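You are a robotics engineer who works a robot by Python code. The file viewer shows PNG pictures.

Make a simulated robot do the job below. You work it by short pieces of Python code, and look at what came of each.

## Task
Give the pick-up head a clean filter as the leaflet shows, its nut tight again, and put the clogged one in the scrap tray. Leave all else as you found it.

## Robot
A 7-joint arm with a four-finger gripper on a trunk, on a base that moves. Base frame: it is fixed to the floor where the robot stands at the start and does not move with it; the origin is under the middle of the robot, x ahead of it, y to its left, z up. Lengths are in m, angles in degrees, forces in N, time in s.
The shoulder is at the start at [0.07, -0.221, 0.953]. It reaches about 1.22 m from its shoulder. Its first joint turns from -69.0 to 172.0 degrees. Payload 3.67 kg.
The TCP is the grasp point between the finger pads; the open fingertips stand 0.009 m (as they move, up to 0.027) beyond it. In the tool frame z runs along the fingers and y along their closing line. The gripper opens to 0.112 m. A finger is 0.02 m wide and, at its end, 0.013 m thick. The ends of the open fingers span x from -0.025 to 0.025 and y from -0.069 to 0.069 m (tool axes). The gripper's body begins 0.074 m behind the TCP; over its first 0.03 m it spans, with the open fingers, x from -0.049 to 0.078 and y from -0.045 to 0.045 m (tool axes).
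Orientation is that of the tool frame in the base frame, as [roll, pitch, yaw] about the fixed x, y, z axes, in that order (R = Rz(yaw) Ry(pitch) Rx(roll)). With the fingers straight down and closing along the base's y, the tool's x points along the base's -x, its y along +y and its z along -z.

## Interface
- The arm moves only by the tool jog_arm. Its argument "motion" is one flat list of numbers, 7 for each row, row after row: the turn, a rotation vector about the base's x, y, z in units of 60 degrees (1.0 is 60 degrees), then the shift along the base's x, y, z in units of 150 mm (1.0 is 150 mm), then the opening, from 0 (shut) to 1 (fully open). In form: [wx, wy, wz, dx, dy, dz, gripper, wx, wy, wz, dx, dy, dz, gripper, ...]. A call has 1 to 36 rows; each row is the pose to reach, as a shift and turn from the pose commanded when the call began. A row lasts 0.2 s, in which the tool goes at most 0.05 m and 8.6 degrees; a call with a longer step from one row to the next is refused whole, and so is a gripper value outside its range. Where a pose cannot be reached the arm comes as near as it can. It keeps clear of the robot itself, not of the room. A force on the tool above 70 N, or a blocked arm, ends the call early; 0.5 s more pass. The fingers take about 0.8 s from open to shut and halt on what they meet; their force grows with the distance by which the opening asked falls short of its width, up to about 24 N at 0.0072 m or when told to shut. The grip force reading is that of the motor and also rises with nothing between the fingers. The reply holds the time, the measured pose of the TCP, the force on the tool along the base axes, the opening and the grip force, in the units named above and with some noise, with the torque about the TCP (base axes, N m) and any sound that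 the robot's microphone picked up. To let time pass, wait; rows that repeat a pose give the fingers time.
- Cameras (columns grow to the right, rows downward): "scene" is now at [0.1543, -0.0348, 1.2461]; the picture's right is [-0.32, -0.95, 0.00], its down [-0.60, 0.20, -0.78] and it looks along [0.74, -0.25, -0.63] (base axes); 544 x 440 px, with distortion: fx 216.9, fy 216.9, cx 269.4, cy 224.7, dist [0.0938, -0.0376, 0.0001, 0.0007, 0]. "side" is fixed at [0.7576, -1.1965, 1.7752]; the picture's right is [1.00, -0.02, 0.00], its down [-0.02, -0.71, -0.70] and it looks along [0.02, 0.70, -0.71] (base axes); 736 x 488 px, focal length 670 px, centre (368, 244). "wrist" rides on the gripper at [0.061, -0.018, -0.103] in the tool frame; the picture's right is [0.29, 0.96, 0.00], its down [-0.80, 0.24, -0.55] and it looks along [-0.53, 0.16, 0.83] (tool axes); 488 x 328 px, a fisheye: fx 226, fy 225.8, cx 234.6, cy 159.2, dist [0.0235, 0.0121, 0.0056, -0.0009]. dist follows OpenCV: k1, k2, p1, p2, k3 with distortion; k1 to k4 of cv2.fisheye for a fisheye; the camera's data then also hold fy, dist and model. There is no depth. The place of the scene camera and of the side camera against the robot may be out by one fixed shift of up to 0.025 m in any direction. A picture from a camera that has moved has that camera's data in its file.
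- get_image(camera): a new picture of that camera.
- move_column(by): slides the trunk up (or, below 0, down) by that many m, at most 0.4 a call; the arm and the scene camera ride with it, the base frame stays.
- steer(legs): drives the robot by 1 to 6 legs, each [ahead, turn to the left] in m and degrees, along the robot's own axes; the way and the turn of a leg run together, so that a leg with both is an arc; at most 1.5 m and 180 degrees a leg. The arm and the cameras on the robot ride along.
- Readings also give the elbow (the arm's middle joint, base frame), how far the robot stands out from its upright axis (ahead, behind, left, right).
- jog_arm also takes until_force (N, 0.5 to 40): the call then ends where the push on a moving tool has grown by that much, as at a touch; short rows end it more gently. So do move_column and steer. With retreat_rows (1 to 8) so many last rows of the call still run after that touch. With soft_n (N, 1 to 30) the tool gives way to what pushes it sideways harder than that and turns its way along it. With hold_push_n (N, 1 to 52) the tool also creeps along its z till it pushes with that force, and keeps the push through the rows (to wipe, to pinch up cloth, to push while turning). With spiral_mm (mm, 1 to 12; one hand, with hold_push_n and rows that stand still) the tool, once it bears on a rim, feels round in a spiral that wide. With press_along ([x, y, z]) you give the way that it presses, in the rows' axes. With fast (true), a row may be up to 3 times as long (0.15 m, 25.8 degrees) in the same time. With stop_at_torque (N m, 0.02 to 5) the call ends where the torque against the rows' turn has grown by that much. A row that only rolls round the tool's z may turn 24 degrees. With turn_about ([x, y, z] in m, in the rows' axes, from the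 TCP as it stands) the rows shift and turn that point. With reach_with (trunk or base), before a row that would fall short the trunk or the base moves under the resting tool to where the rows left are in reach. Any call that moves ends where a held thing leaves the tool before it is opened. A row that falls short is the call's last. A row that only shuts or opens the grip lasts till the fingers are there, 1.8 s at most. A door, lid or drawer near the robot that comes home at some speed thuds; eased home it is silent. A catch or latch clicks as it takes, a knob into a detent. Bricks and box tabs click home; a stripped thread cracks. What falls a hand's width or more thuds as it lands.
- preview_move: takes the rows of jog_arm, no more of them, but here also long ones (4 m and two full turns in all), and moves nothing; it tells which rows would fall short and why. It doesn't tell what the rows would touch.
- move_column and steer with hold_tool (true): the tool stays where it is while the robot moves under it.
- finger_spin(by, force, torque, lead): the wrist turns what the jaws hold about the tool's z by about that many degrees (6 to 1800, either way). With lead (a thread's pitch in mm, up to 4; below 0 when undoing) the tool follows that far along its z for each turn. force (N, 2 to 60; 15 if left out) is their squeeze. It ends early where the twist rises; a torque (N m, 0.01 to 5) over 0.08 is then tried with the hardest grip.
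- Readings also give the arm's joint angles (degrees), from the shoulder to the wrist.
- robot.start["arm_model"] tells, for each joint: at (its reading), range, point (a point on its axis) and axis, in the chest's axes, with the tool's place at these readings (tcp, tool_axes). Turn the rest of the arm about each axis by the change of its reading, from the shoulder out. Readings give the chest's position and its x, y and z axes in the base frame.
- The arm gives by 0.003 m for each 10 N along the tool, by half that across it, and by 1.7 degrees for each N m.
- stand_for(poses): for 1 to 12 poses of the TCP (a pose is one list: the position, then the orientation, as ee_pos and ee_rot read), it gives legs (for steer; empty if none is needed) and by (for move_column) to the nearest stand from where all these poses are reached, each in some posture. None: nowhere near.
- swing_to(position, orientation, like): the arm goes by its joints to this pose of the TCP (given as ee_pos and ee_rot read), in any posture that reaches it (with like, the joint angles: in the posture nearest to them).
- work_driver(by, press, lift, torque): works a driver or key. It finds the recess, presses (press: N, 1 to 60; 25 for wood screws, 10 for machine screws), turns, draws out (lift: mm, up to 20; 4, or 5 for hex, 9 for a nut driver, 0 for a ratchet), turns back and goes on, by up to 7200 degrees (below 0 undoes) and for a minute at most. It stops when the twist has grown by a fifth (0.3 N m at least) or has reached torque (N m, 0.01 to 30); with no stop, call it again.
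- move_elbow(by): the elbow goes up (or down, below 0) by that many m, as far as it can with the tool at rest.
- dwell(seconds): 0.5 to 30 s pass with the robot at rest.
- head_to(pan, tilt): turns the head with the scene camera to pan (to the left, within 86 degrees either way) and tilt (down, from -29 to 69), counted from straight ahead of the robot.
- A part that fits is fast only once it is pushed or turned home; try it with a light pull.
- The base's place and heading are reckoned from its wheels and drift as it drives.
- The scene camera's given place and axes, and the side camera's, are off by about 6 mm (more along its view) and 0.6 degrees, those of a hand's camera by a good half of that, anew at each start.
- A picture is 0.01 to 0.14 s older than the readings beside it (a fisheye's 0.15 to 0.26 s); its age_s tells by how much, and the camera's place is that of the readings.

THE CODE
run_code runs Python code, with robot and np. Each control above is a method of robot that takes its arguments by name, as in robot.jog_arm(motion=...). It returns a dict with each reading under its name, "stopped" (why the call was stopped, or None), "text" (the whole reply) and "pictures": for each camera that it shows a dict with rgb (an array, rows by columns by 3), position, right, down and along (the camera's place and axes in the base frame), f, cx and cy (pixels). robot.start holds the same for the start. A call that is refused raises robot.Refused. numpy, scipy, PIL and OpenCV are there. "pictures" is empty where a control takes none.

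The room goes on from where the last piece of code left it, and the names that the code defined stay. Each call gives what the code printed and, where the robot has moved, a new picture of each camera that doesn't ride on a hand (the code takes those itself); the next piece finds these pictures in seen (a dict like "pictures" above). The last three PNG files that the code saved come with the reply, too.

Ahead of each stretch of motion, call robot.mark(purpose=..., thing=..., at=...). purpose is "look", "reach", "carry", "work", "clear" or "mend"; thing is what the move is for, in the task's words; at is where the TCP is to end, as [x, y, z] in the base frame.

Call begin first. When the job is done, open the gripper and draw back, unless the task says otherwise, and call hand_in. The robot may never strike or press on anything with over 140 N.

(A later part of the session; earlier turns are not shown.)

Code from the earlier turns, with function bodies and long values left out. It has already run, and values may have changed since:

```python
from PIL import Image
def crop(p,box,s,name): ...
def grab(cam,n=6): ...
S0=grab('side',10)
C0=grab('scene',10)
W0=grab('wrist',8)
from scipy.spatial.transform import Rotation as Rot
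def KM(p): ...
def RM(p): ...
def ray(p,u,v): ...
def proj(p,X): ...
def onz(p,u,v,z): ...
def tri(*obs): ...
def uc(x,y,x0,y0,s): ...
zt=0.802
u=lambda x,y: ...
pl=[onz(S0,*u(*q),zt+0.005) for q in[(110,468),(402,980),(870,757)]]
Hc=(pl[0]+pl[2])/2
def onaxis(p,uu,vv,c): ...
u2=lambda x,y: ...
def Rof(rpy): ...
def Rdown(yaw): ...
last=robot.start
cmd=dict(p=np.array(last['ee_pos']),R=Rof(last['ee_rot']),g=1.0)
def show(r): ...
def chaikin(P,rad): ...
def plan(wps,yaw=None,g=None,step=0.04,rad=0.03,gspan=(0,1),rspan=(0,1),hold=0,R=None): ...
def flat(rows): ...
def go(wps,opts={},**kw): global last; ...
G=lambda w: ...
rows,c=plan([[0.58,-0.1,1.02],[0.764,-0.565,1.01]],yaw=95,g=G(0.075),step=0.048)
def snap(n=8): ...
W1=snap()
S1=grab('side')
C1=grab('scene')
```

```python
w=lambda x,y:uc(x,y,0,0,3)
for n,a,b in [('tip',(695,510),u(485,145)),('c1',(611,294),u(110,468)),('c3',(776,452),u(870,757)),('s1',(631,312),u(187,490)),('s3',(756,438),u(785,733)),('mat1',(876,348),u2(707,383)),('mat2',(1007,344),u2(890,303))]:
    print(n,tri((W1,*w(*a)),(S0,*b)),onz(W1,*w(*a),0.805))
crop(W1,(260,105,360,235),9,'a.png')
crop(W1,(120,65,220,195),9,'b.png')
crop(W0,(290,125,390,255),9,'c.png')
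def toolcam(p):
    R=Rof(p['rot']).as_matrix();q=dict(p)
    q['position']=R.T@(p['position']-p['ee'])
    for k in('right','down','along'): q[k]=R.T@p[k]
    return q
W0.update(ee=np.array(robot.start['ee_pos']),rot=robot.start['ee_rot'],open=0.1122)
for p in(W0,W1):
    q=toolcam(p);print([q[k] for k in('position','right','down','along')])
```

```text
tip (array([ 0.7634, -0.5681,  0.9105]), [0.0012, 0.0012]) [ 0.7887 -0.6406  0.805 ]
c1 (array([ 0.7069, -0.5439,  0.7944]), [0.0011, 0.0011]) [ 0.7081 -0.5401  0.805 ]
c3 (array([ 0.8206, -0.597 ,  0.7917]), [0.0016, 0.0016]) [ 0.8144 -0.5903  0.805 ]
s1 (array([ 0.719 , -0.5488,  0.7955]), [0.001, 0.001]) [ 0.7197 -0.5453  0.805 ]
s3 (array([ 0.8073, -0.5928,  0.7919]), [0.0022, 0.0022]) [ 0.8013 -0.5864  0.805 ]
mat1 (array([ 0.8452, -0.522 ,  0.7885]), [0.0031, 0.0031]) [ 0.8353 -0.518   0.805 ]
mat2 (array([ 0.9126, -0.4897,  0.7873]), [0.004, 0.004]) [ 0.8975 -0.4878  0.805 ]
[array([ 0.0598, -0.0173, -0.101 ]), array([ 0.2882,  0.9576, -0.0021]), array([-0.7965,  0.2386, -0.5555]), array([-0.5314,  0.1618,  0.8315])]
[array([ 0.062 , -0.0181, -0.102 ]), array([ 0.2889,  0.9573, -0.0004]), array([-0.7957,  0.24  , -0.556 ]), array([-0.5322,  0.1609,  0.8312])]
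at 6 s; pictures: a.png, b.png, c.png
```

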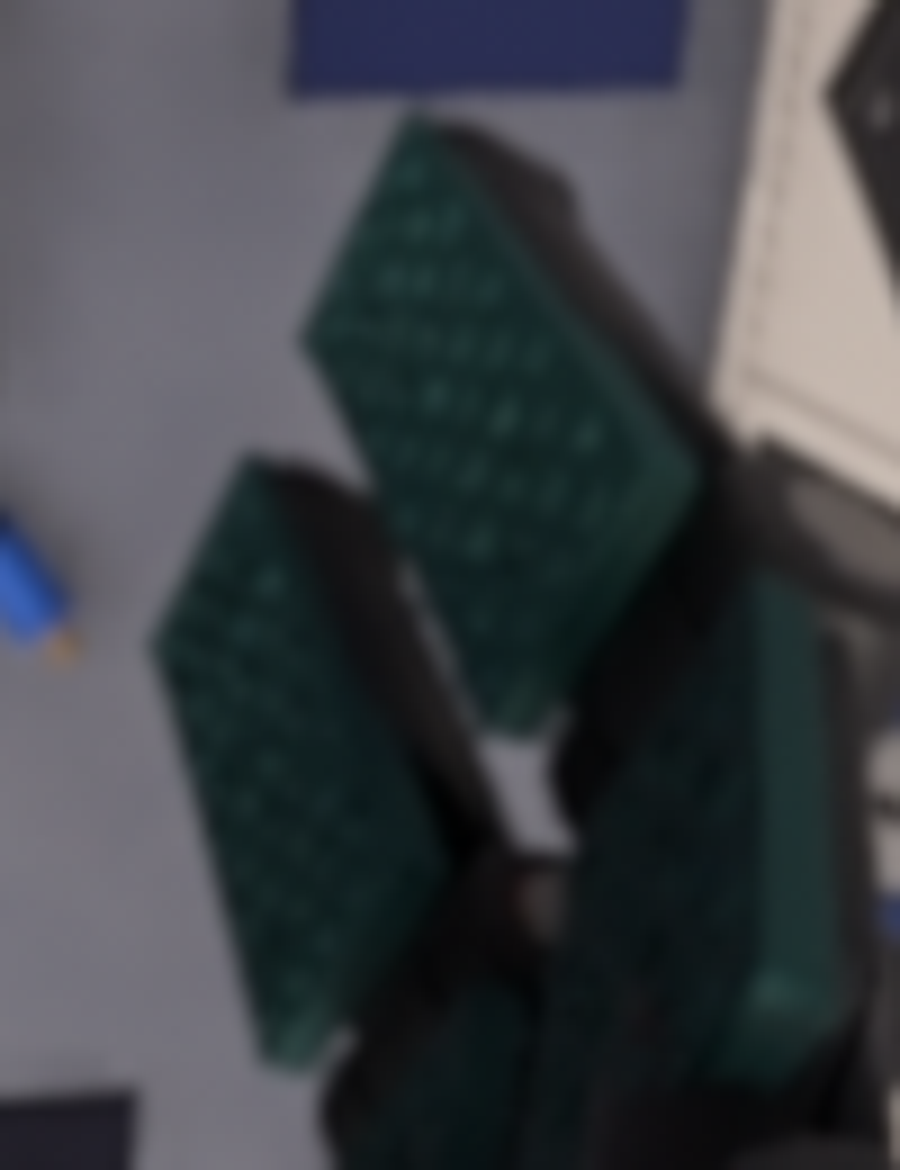

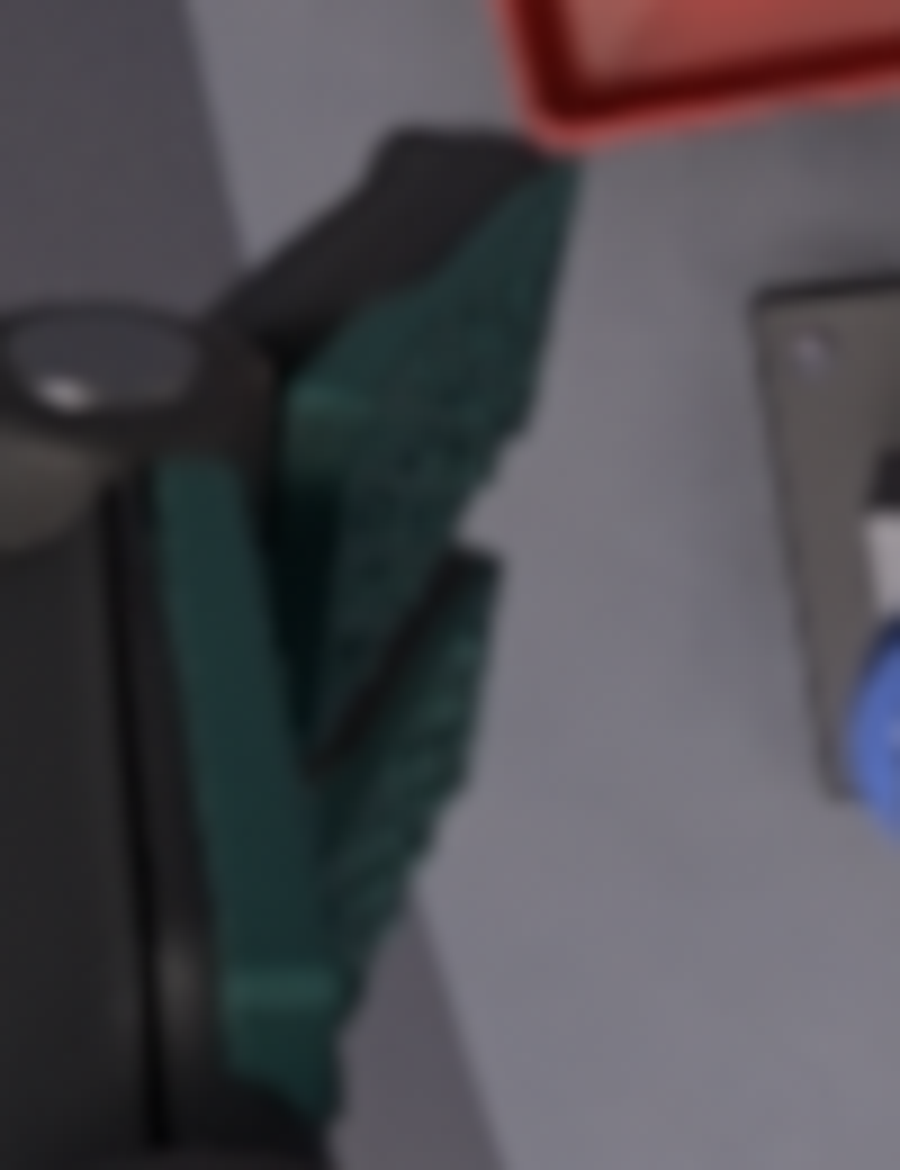

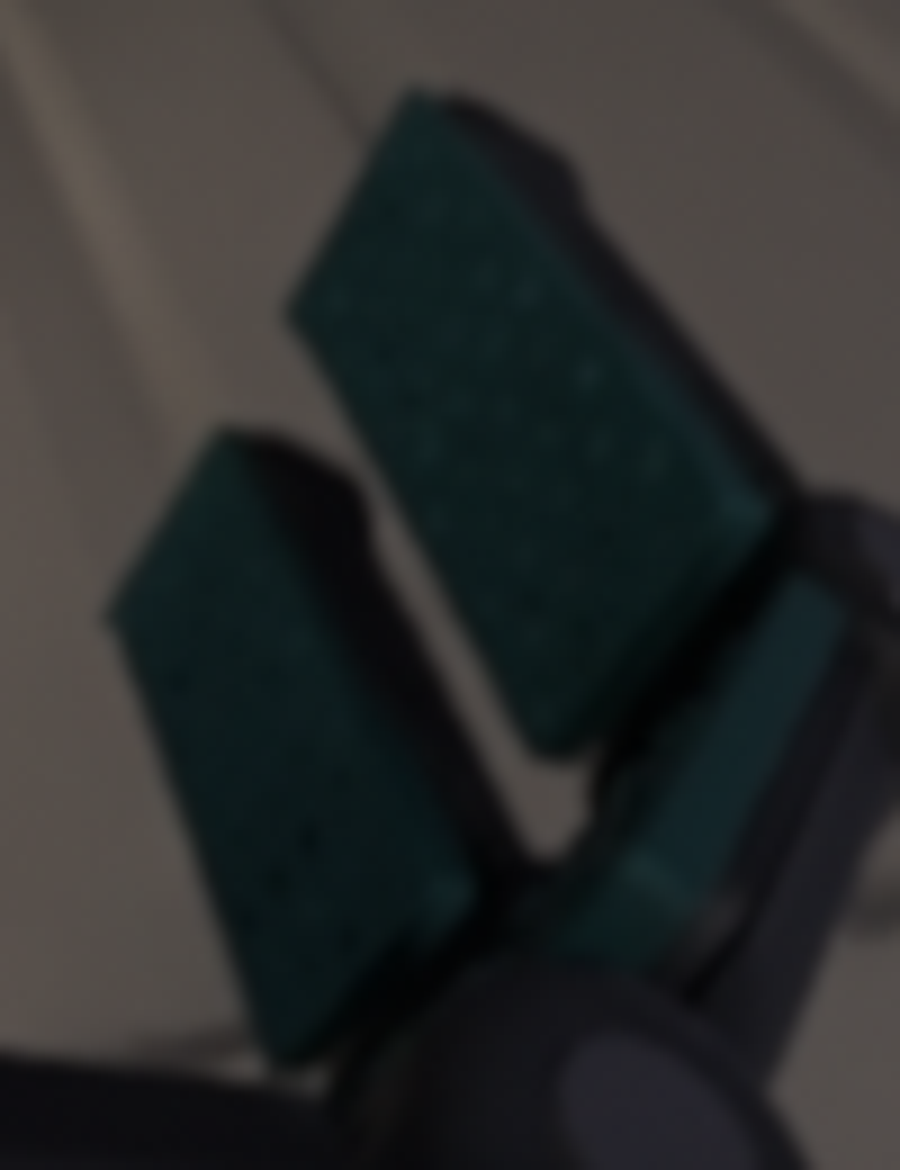

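```python
for i in range(3): print(robot.get_image(camera='wrist')['pictures']['wrist']['position'])
def gam(p,g=0.55): return (255*(p['rgb']/255.)**g).astype(np.uint8)
crop(gam(W0),(80,65,180,195),9,'a.png')
TC=toolcam(W1);TC['position']=np.array([0.061,-0.018,-0.103])
def ony(p,uu,vv,y):
    o,d=ray(p,uu,vv);return o+d*(y-o[1])/d[1]
R1=[uc(*q,260,105,9) for q in[(410,108),(298,340),(248,452),(147,645)]]
L1=[uc(*q,120,65,9) for q in[(585,150),(528,425),(502,558),(464,788)]]
R0=[uc(*q,290,125,9) for q in[(412,85),(283,315),(222,425),(105,615)]]
for q in R1: print(ony(TC,*q,0.0382))
for q in L1: print(ony(TC,*q,-0.0382))
for q in R0: print(ony(TC,*q,0.0561))
```

```text
[ 0.7131 -0.434   1.1058]
[ 0.7131 -0.434   1.1058]
[ 0.7131 -0.434   1.1058]
[0.0238 0.0382 0.0214]
[0.0046 0.0382 0.0217]
[-0.0049  0.0382  0.0209]
[-0.0242  0.0382  0.0215]
[ 0.0195 -0.0382  0.0357]
[-0.0023 -0.0382  0.0359]
[-0.0135 -0.0382  0.0355]
[-0.0359 -0.0382  0.0366]
[0.0233 0.0561 0.01  ]
[0.0041 0.0561 0.01  ]
[-0.0056  0.0561  0.0096]
[-0.0248  0.0561  0.0098]
at 6 s; pictures: a.png
```

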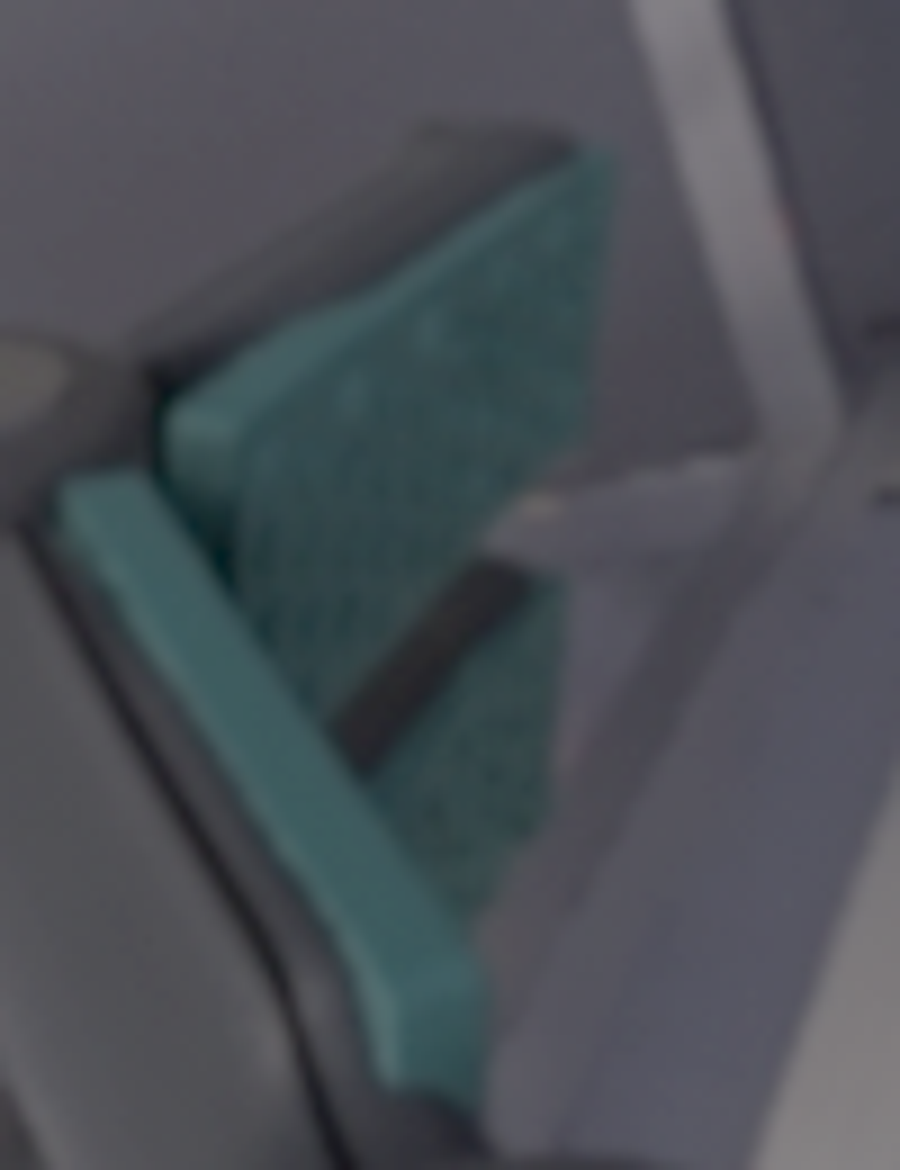

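```python
from scipy.optimize import least_squares
L0=[uc(*q,80,65,9) for q in[(620,143),(585,432),(574,572),(548,812)]]
def mkTC(x):
    q=dict(TC);q['position']=TC['position']+x[:3];dR=Rot.from_rotvec(x[3:6]).as_matrix()
    for k in('right','down','along'): q[k]=dR@TC[k]
    return q
def res(x):
    q=mkTC(x);xs=[x[8],x[9],-x[9],-x[8]];r=[]
    for obs,y,z in[(R0,0.0561+x[10],x[6]),(L0,-0.0561-x[10],x[6]),(R1,0.0382+x[10]+x[11],x[7]),(L1,-0.0382-x[10]-x[11],x[7])]:
        r+=list(((proj(q,[[a,y,z] for a in xs])-np.array(obs))/0.4).ravel())
    r+=list(x[:3]/0.003)+list(x[3:6]/0.006)+[(x[6]-0.009)/0.0007,(x[8]-0.0248)/0.0005,(x[9]-0.005)/0.0005,x[10]/0.0005,x[11]/0.0005]
    return r
f=least_squares(res,[0]*6+[0.009,0.021,0.025,0.005,0,0]);print(f.x,f.cost,np.sqrt(np.diag(np.linalg.inv(f.jac.T@f.jac))));print(np.array(f.fun))
calx=f.x.copy()
def cal(p,x=None):
    x=calx if x is None else x
    Rt=RM(p)@np.linalg.inv(RM(TC));Rt=Rot.from_matrix(Rt).as_matrix();q=dict(p);t=mkTC(x)
    q['position']=p['position']+Rt@x[:3]
    for k in('right','down','along'): q[k]=Rt@t[k]
    q['tcp']=p['position']-Rt@TC['position'];q['Rt']=Rt
    return q
W1c=cal(W1);print(W1c['tcp'],cmd['p'],cal(W0)['tcp'])
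crop(S1,(295,220,395,310),10,'a.png');crop(C1,(320,110,390,225),10,'b.png')
for P in(S1,C1):
  print(proj(P,[W1c['tcp']+W1c['Rt']@np.array([a,b,0.021]) for a in(-0.025,0.025) for b in(-0.038,0.038)]))
```

```text
[ 0.002  -0.0017 -0.0031 -0.0017  0.0007  0.0021  0.0092  0.0216  0.0247  0.0051 -0.0002  0.0001] 9.251066780221386 [0.0007 0.0007 0.0011 0.0042 0.0048 0.0022 0.0007 0.0008 0.0002 0.0001 0.0004 0.0002]
[ 0.1923 -0.8628  0.258  -0.5308 -0.6188 -0.4734 -0.3236 -0.0386  0.13   -0.5915 -0.6004  0.6739 -1.4719  0.4646  0.521   0.5591  0.1431  0.3977
  0.6311  0.5977 -0.6321  0.55    0.188   1.3499  0.0174  0.9743  0.3401 -0.1495  0.7715 -1.0086  0.4687 -1.9287  0.6742 -0.5828 -1.0169 -0.2766
  0.1182  0.3494  0.2373 -0.1401  0.2195 -0.3896  0.2478]
[ 0.7359 -0.4929  1.0026] [ 0.735 -0.495  1.005] [0.454  0.2881 0.9466]
[[321.199  296.3872]
 [369.9947 292.4923]
 [319.4174 272.5671]
 [366.6433 268.9256]]
[[362.4567 154.6099]
 [346.4857 146.8204]
 [349.0927 157.3261]
 [333.8972 149.1602]]
at 6 s; pictures: a.png, b.png
```

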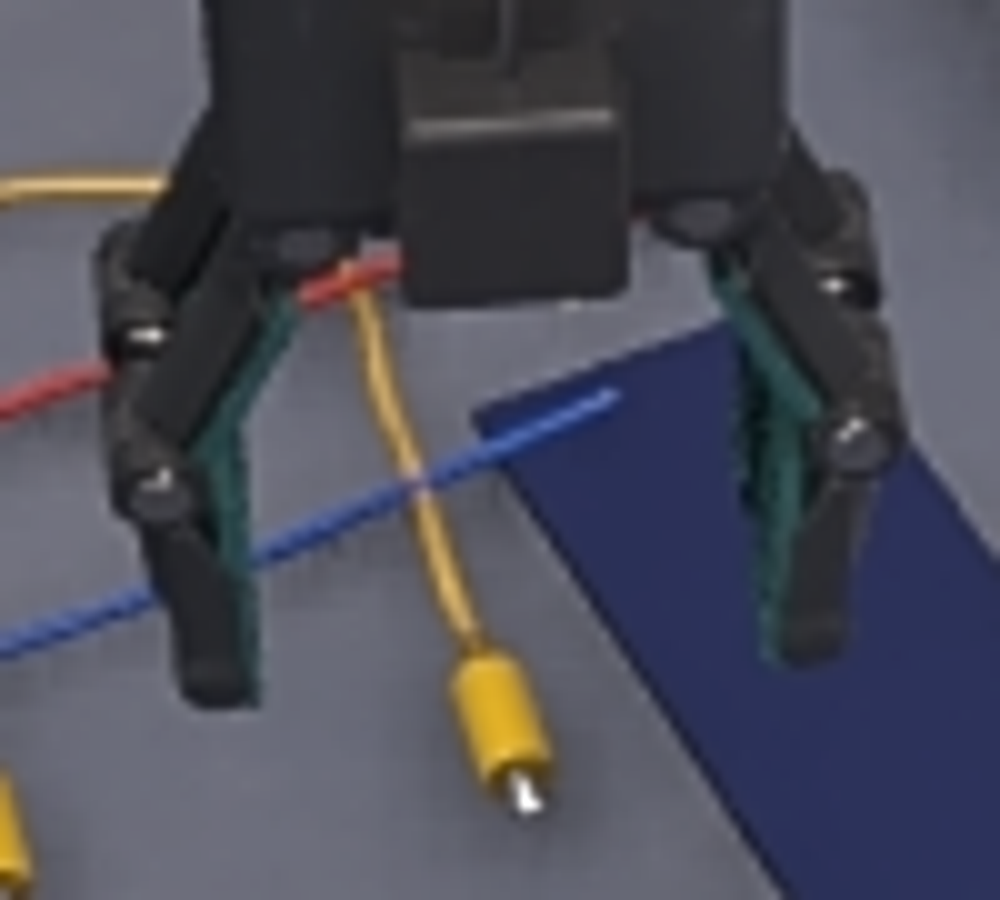

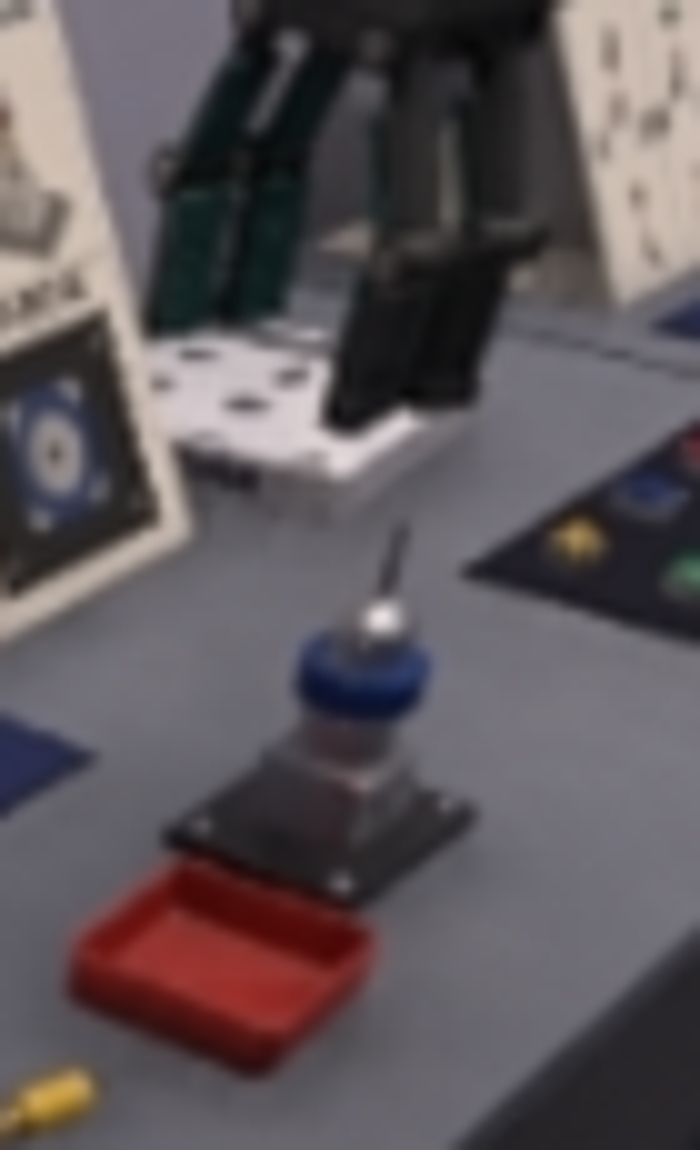

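```python
print(tri((W1c,*w(695,510)),(S0,*u(485,145))))
go([[0.761,-0.570,0.960]],step=0.035)
W2=snap();S2=grab('side');W2c=cal(W2);print(W2c['tcp'],cmd['p'])
crop(gam(W2,0.7),(150,30,320,190),7,'a.png');crop(gam(W1,0.7),(185,80,285,185),10,'b.png')
```

```text
(array([ 0.7629, -0.5682,  0.9104]), [0.0018, 0.0018])
{'stopped': None, 'time_s': 6.9, 'ee_pos': [0.7606, -0.5695, 0.9592], 'ee_rot': [-179.9, -0.3, 94.8], 'ft_force': [0.0, -0.1, -0.2], 'moment': [-0.02, -0.01, -0.01], 'opening': 0.0759, 'gripper_force': 0.0, 'joint angles': [121.2, 63.3, 71.2, 81.2, 102.2, 101.5, -78.0]}
{"joints allow a turn about the tool's z of": [250.0, -90.0]}
[ 0.7622 -0.5682  0.9585] [ 0.761 -0.57   0.96 ]
at 7 s; pictures: scene, side, a.png, b.png
```

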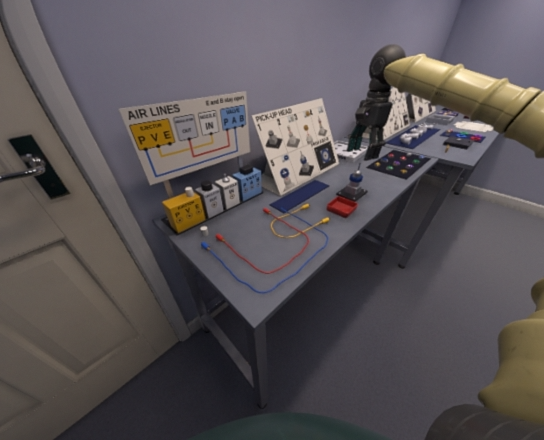

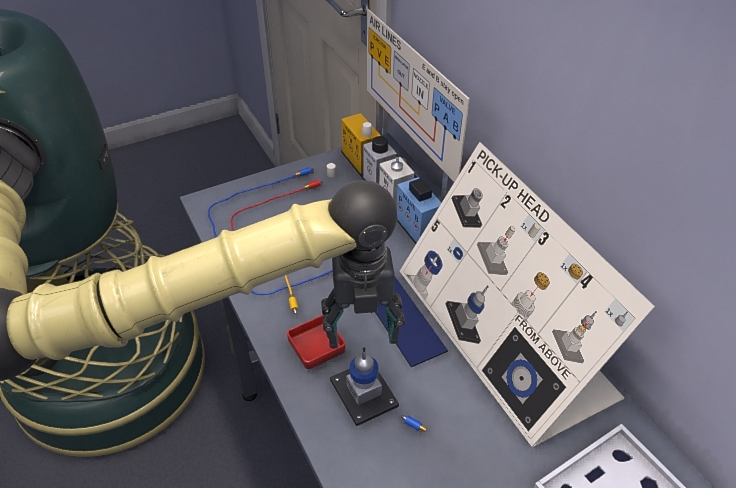

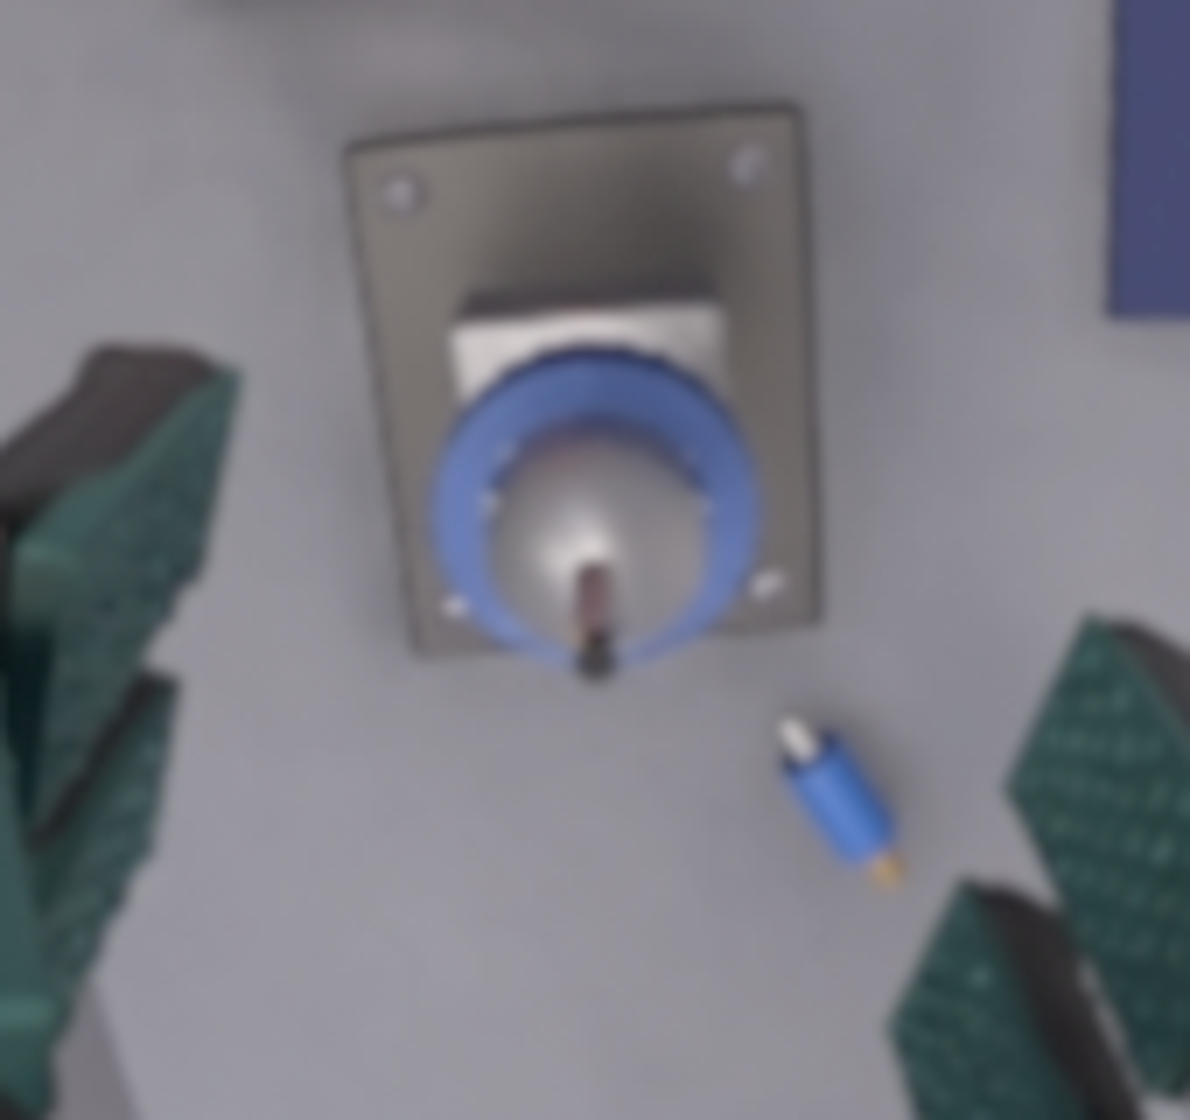

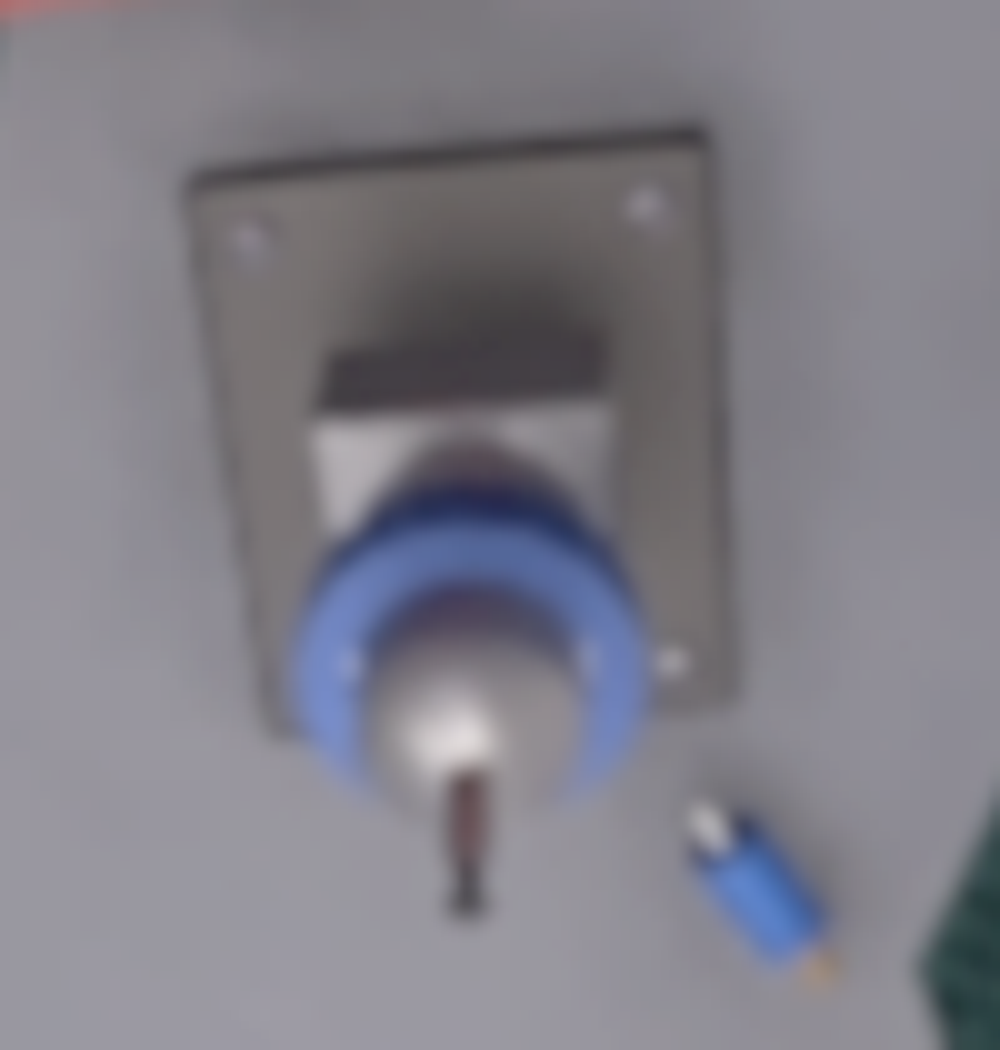

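```python
w2=lambda x,y:uc(x,y,150,30,7); w1=lambda x,y:uc(x,y,185,80,10)
# model points: (a along bench normal, b along bench edge to the left, z)
def headpts(x):
    cx,cy,zp,th,a,b,bl,zb,ztip=x[:9]
    n=np.array([np.cos(th),np.sin(th),0]);e=np.array([-np.sin(th),np.cos(th),0]);c=np.array([cx,cy,0]);Z=np.array([0,0,1.])
    P=lambda i,j,z:c+i*n+j*e+z*Z
    return dict(pFL=P(-a,b,zp),pBL=P(a,b,zp),pFR=P(-a,-b,zp),pBR=P(a,-b,zp),bFL=P(-bl,bl,zb),bBL=P(bl,bl,zb),bFR=P(-bl,-bl,zb),bBR=P(bl,-bl,zb),tip=P(0,0,ztip))
O2=dict(pFL=(343,154),pBL=(803,110),pFR=(413,659),pBR=(823,622),bFL=(449,324),bBL=(724,304),tip=(595,660))
O1=dict(pFL=(183,190),pBL=(713,145),pFR=(268,742),pBR=(742,704),bFL=(308,418),bBL=(617,400),tip=(466,903))
OS=dict(pFL=(108,466),pFR=(402,980),pBR=(871,757),bFL=(288,445),bFR=(422,668),bBR=(681,548),tip=(485,147))
def adj(p,x):
    q=dict(p);q['position']=p['position']+x[:3];dR=Rot.from_rotvec(x[3:6]).as_matrix()
    for k in('right','down','along'): q[k]=dR@p[k]
    return q
N2=[w2(*q) for q in[(431,515),(763,510),(475,403),(715,398),(480,622),(712,620),(595,358),(550,661),(640,660)]]
N1=[w1(*q) for q in[(291,685),(653,680),(470,517),(340,570),(600,566),(330,772),(612,772)]]
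NS=[u(*q) for q in[(322,362),(648,360),(485,485),(375,265),(595,262)]]
def res2(x):
    P=headpts(x);r=[];Sx=adj(S0,x[11:17])
    for cam,O,f_,N in[(W2c,O2,w2,N2),(W1c,O1,w1,N1),(Sx,OS,u,NS)]:
        for k,q in O.items(): r+=list((proj(cam,P[k])[0]-f_(*q))/0.4)
        for q in N: r.append((np.linalg.norm(onz(cam,*q,x[9])[:2]-x[:2])-x[10])/0.0004)
    r+=list(((proj(Sx,[W1c['tcp']+W1c['Rt']@np.array([-0.0247,b,0.0216]) for b in(-0.038,0.038)])-np.array([uc(262,706,295,220,10),uc(760,666,295,220,10)]))/0.6).ravel())
    r+=list(x[11:14]/0.015)+list(x[14:17]/0.01)
    return r
f=least_squares(res2,[0.762,-0.568,0.793,0.468,0.04,0.05,0.022,0.825,0.91,0.86,0.023]+[0]*6)
print(f.x,f.cost);print(np.sqrt(np.diag(np.linalg.inv(f.jac.T@f.jac))));hx=f.x.copy()
Sx=adj(S0,hx[11:17]);Hc=np.array([hx[0],hx[1],0])
print('mat',tri((W2c,*w2(1107,320)),(W1c,*uc(291,98,260,105,9)),(Sx,*u2(707,381))))
for n,q,rr in[('nut top',(485,485),0.0235),('nut bot',(485,541),0.0235),('noz shoulder',(485,390),0.0148),('noz at nut',(485,436),0.0148),('neck base',(485,592),0.017),('stem',(485,272),0.003)]:
    print(n,onaxis(Sx,*u(*q),Hc-np.array([0,rr,0])))
print(onaxis(Sx,*u(402,1000),headpts(hx)['pFR']))
```

```text
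[ 0.7657 -0.5792  0.7727  0.4613  0.0414  0.051   0.0226  0.8048  0.896   0.8443  0.0244 -0.0068 -0.0229  0.0223 -0.0095 -0.0052 -0.0045] 57.86219381595755
[0.0002 0.0003 0.0011 0.0029 0.0002 0.0003 0.0002 0.0011 0.0008 0.0008 0.0001 0.006  0.0065 0.0048 0.0053 0.0036 0.0054]
mat (array([ 0.8521, -0.5274,  0.7668]), [0.0005, 0.0009, 0.0013])
nut top [ 0.7651 -0.6027  0.8448]
nut bot [ 0.7652 -0.6027  0.8294]
noz shoulder [ 0.7653 -0.594   0.8572]
noz at nut [ 0.7653 -0.594   0.8448]
neck base [ 0.7653 -0.5962  0.8048]
stem [ 0.7656 -0.5822  0.8709]
[ 0.7515 -0.6433  0.7641]
at 7 s; pictures: none, as the robot has not moved
```

```python
C2=grab('scene')
crop(gam(C2,0.7),(320,120,400,225),11,'a.png');crop(gam(S2,0.7),(315,290,415,360),11,'b.png');crop(gam(W2,0.8),(0,0,488,328),3,'c.png')
print(W1['position'],W2['position'],Rot.from_matrix(W1c['Rt']).as_euler('xyz',degrees=True),Rot.from_matrix(W2c['Rt']).as_euler('xyz',degrees=True),Rot.from_matrix(cal(W0)['Rt']).as_euler('xyz',degrees=True))
print(np.round(f.fun,1))
```

```text
[ 0.7131 -0.434   1.1058] [ 0.7395 -0.5095  1.0619] [-179.9   -0.2   94.8] [-179.7952   -0.3071   94.8532] [-179.984    -0.062   179.9577]
[-1.3 -2.5 -0.1 -1.3 -0.3 -1.9 -0.4  0.1 -1.3 -0.7 -1.2 -1.8 -0.3  0.3 -1.2  0.7 -0.7  1.  -0.4 -0.2 -1.7  0.3  0.   0.1 -0.2  1.1 -0.4  0.8 -0.1
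 -0.1  0.7  0.4  2.1  0.1  0.4  1.4  1.4  1.8 -0.5  2.   1.2  0.1  1.3 -1.3  1.3  1.2 -0.3 -1.9 -0.8 -1.4  0.8  0.3  0.3  0.  -0.   0.5  0.1  2.4
  1.4  1.4 -3.1 -1.5 -0.6  1.9 -3.1 -2.3 -2.7 -0.5 -1.5  1.5 -1.  -0.5 -0.4]
at 7 s; pictures: a.png, b.png, c.png
```

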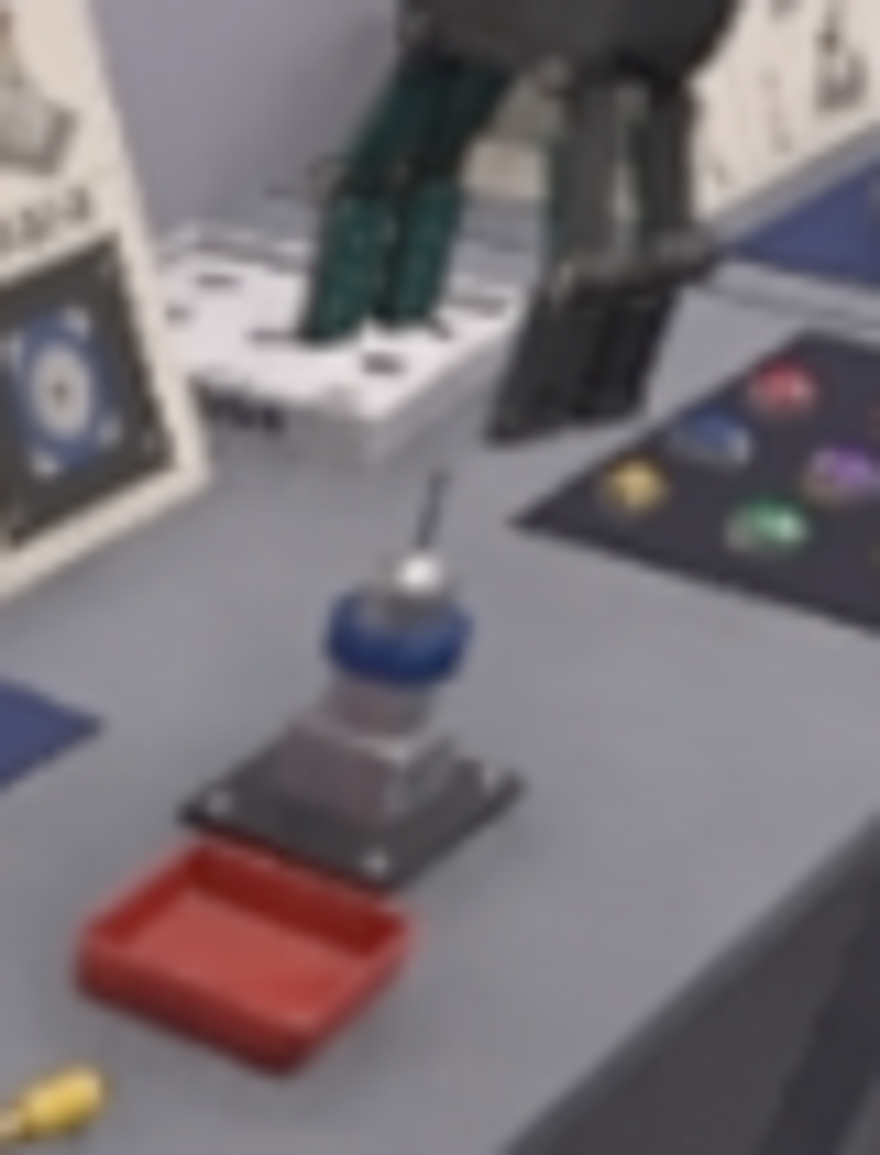

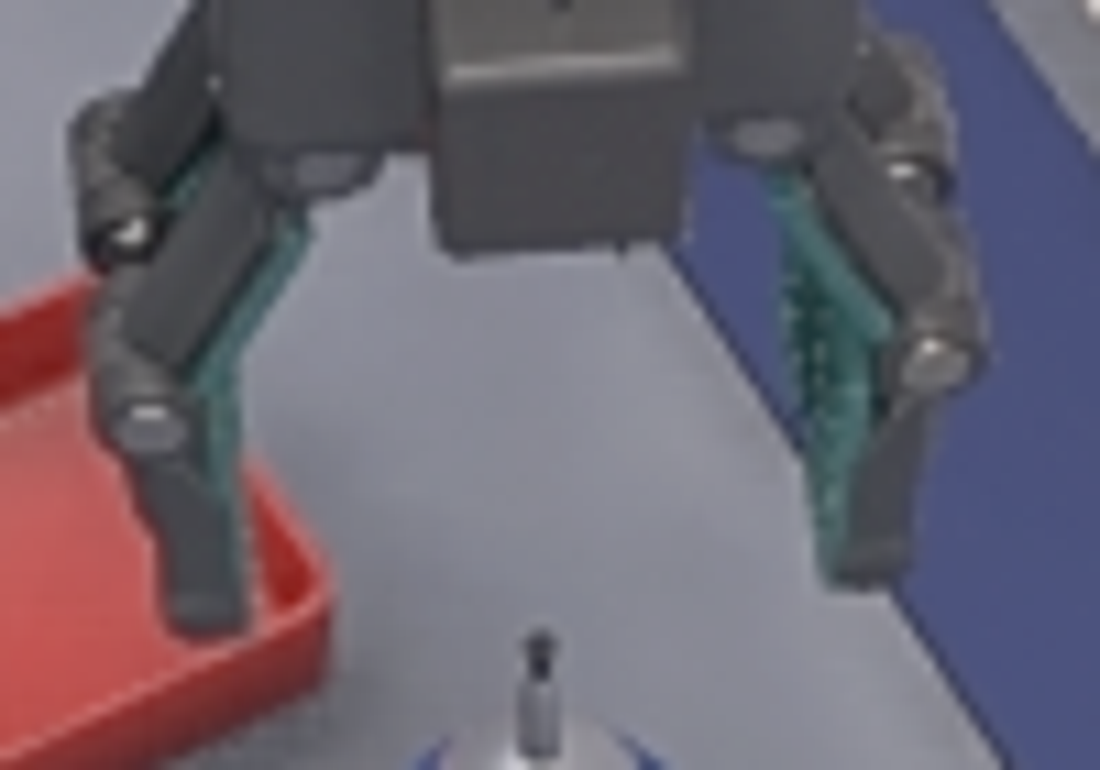

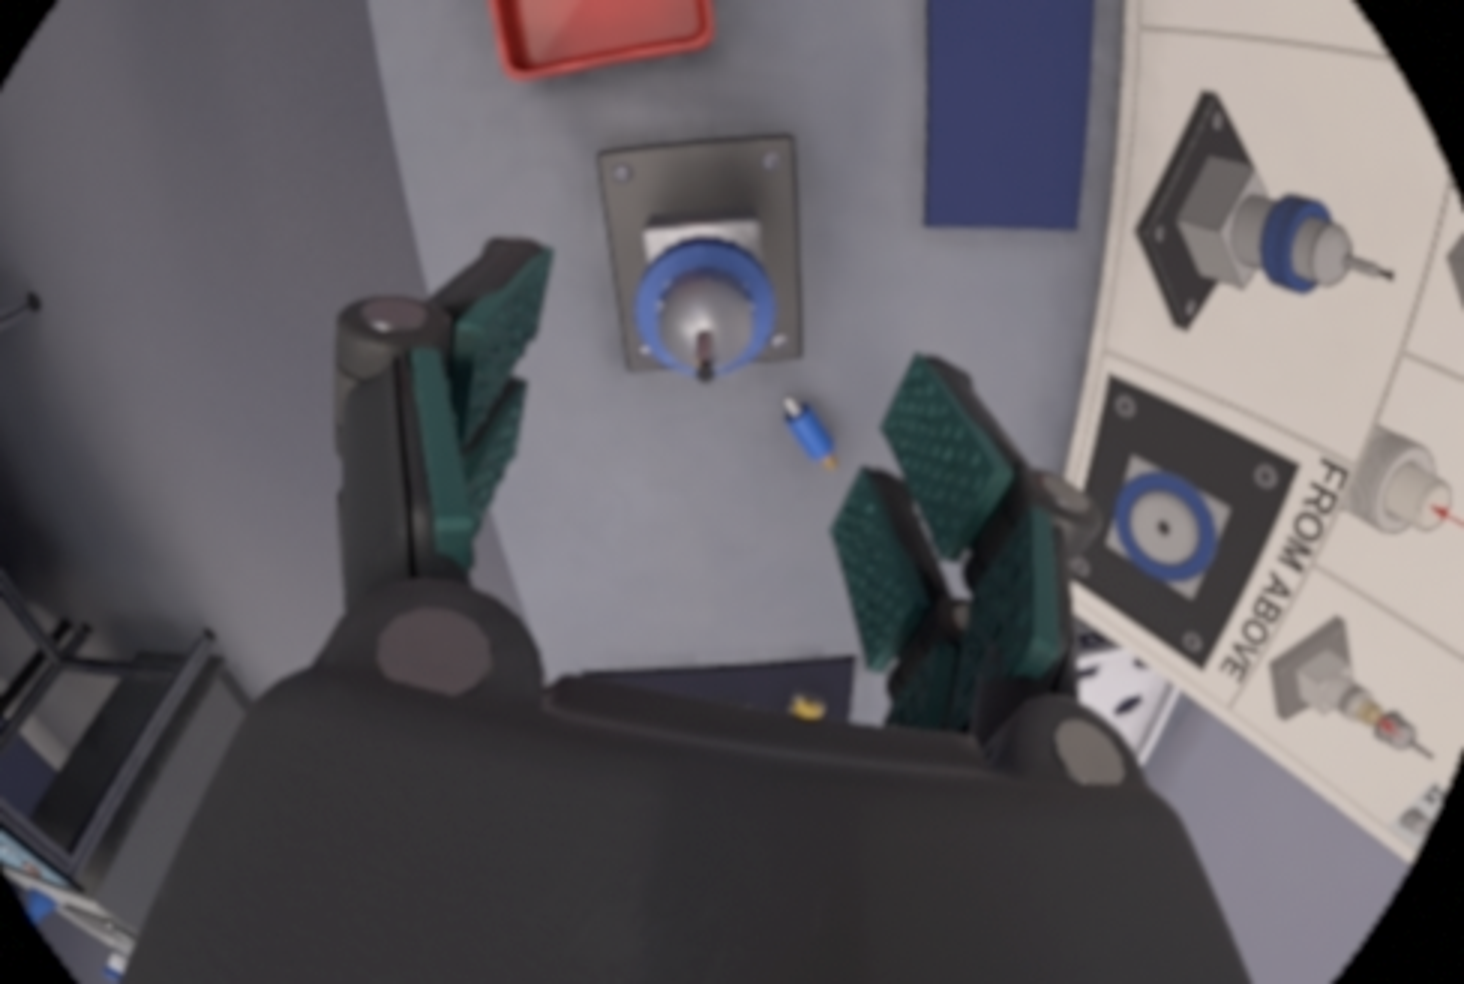

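```python
c2=lambda x,y:uc(x,y,320,120,11)
OC=dict(pBL=(176,812),pFL=(385,888),pFR=(526,780),tip=(441,474))
def tp(W,*X): return W['tcp']+np.array(X)@W['Rt'].T
def adjW(W,x):
    q=adj(W,x);dR=Rot.from_rotvec(x[3:6]).as_matrix();q['tcp']=W['tcp']+x[:3];q['Rt']=dR@W['Rt'];q['position']=q['tcp']+dR@(W['position']-W['tcp']);return q
def res3(x):
    P=headpts(x);r=[];Sx=adj(S0,x[11:17]);Cx=adj(C2,x[17:23]);cx_=x[35:47]
    A=adjW(cal(W1,cx_),x[23:29]);B=adjW(cal(W2,cx_),x[29:35])
    for cam,O,f_,N in[(B,O2,w2,N2),(A,O1,w1,N1),(Sx,OS,u,NS),(Cx,OC,c2,[])]:
        for k,q in O.items(): r+=list((proj(cam,P[k])[0]-f_(*q))/0.4)
        for q in N: r.append((np.linalg.norm(onz(cam,*q,x[9])[:2]-x[:2])-x[10])/0.0004)
    e=cx_[7]
    r+=list(((proj(Sx,tp(A,[-0.0247,-0.038,e],[-0.0247,0.038,e]))-np.array([uc(262,706,295,220,10),uc(760,666,295,220,10)]))/0.5).ravel())
    r+=list(((proj(Sx,tp(B,[-0.0247,-0.038,e],[-0.0247,0.038,e]))-np.array([uc(260,634,315,290,11),uc(815,591,315,290,11)]))/0.5).ravel())
    r+=list(((proj(Cx,tp(B,[0.0247,0.038,e],[-0.0247,0.038,e],[0.0247,-0.038,e]))-np.array([c2(297,340),c2(428,320),c2(482,437)]))/0.5).ravel())
    sh=x[47:50]
    r+=list((x[11:14]-sh)/0.007)+list(x[14:17]/0.01)+list((x[17:20]-sh)/0.007)+list(x[20:23]/0.01)+list(sh/0.015)
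    for i in(23,29): r+=list(x[i:i+3]/0.0007)+list(x[i+3:i+6]/0.0015)
    return r+res(cx_)
f=least_squares(res3,np.r_[hx,np.zeros(18),calx,0,0,0],x_scale=0.01)
print(f.x,f.cost);print(np.sqrt(np.diag(np.linalg.inv(f.jac.T@f.jac))));print(np.round(f.fun,1))
```

```text
[ 0.7639 -0.5745  0.7846  0.4617  0.0398  0.049   0.0218  0.8155  0.9033  0.8533  0.0234 -0.0015  0.0064 -0.0174 -0.0037 -0.0011 -0.0003  0.0031
  0.0021 -0.0175  0.0078 -0.001  -0.0073  0.0006 -0.001   0.0003 -0.0011 -0.0007  0.0004 -0.0006  0.001  -0.0003  0.0014  0.0009 -0.0001  0.002
 -0.0018 -0.0041 -0.0007  0.0046  0.0022  0.0092  0.0218  0.0249  0.0051  0.0002  0.0001  0.0007  0.0038 -0.0157] 47.20601688498974
[0.0006 0.0006 0.0018 0.0033 0.0003 0.0003 0.0002 0.0016 0.0012 0.0013 0.0001 0.0048 0.0053 0.0059 0.0056 0.0032 0.0049 0.0067 0.0064 0.0066 0.0063
 0.0067 0.007  0.0005 0.0005 0.0006 0.0014 0.0014 0.0014 0.0005 0.0005 0.0006 0.0014 0.0014 0.0014 0.0006 0.0004 0.001  0.0021 0.003  0.0015 0.0007
 0.0007 0.0002 0.0001 0.0004 0.0002 0.0063 0.0063 0.0068]
[-0.6 -1.5  0.4 -0.4  0.3 -0.7  0.2  1.2 -0.7  0.  -0.5 -1.2  0.6  0.2 -0.4  0.   0.1  0.7 -0.1 -0.9 -1.4  0.1 -0.5 -0.1  0.2  0.  -0.   0.5 -0.4
 -1.   0.3 -0.   2.  -0.7  0.2  0.6  0.1  1.4  1.   1.1  0.2  0.4  1.8  0.8  1.   1.5 -0.5 -0.9  0.2 -0.6  0.5  0.3  0.1  0.3  0.5  0.6 -0.4  0.9
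  0.7  1.2 -2.4 -2.5 -1.4 -0.4 -1.1  0.2  0.7 -0.1  0.4 -0.4 -0.7  1.   0.4  0.6  0.5 -0.2 -0.7 -0.3 -1.5  1.7  1.5  0.6  0.5 -1.2 -1.  -0.3  0.4
 -0.2 -0.4 -0.1 -0.   0.3 -0.3 -0.3  0.8 -0.1 -0.7  0.   0.3 -1.   0.9 -1.4  0.4 -0.7 -0.4  0.3 -0.9  1.4 -0.4  1.   0.6 -0.1 -0.  -0.9  0.2 -0.5
 -0.6 -0.3 -0.3  0.2  0.3 -0.6 -0.5  0.6 -1.4  0.4  0.5  0.6 -0.1  0.4  0.6  0.6 -0.6  0.6  0.3  1.4 -0.   1.   0.3 -0.2  0.7 -1.1  0.4 -2.   0.7
 -0.6 -1.4 -0.1  0.8  0.4  0.3  0.1  0.3  0.3  0.1]
at 7 s; pictures: none, as the robot has not moved
```

```python
bx=f.x.copy();calx=bx[35:47].copy();Sx=adj(S0,bx[11:17]);Hc=np.array([bx[0],bx[1],0])
off=np.array([0.001,0.002,-0.0019])
cmd['R']=Rof([-179.87,-0.27,94.85])
Z=np.array([0,0,1.])
robot.mark(purpose='reach',thing="the pick-up head's nut",at=[0.763,-0.576,0.868])
go([Hc+Z*0.925-off,Hc+Z*0.867-off],yaw=95,g=G(0.066),step=0.025)
W3=snap();S3=grab('side');W3c=cal(W3);print(W3c['tcp'],cmd['p'])
def circ(c,z,r,n=72): 
    t=np.linspace(0,2*np.pi,n,endpoint=False);return np.c_[c[0]+r*np.cos(t),c[1]+r*np.sin(t),np.full(n,z)]
from PIL import ImageDraw
def over(p,cam,box,s,name,sets=(),g=0.7):
    im=Image.fromarray(gam(p,g)).crop(box);im=im.resize((im.width*s,im.height*s),Image.BICUBIC);d=ImageDraw.Draw(im)
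    for X,col in zip(sets,['red','yellow','cyan','lime','magenta','orange']):
        for a,b in proj(cam,X):
            x=(a+0.5-box[0])*s;y=(b+0.5-box[1])*s;d.ellipse([x-1.5,y-1.5,x+1.5,y+1.5],fill=col)
    im.save(name)
over(W3,W3c,(150,30,320,230),6,'a.png',[circ(Hc,bx[9],bx[10]),list(headpts(bx).values())])
over(S3,Sx,(315,330,415,430),10,'b.png',[tp(W3c,[-0.0247,-0.033,0.0238],[-0.0247,0.033,0.0238])])
```

```text
{'stopped': None, 'time_s': 8.3, 'ee_pos': [0.7639, -0.5757, 0.8694], 'ee_rot': [179.8, 0.0, 94.8], 'ft_force': [0.1, 0.3, 0.0], 'moment': [-0.01, 0.03, 0.01], 'opening': 0.067, 'gripper_force': 0.0, 'joint angles': [116.8, 65.6, 68.4, 84.5, 100.3, 93.8, -77.6]}
{"joints allow a turn about the tool's z of": [250.0, -90.0]}
[ 0.7646 -0.5743  0.8683] [ 0.7629 -0.5765  0.8689]
at 8 s; pictures: scene, side, a.png, b.png
```

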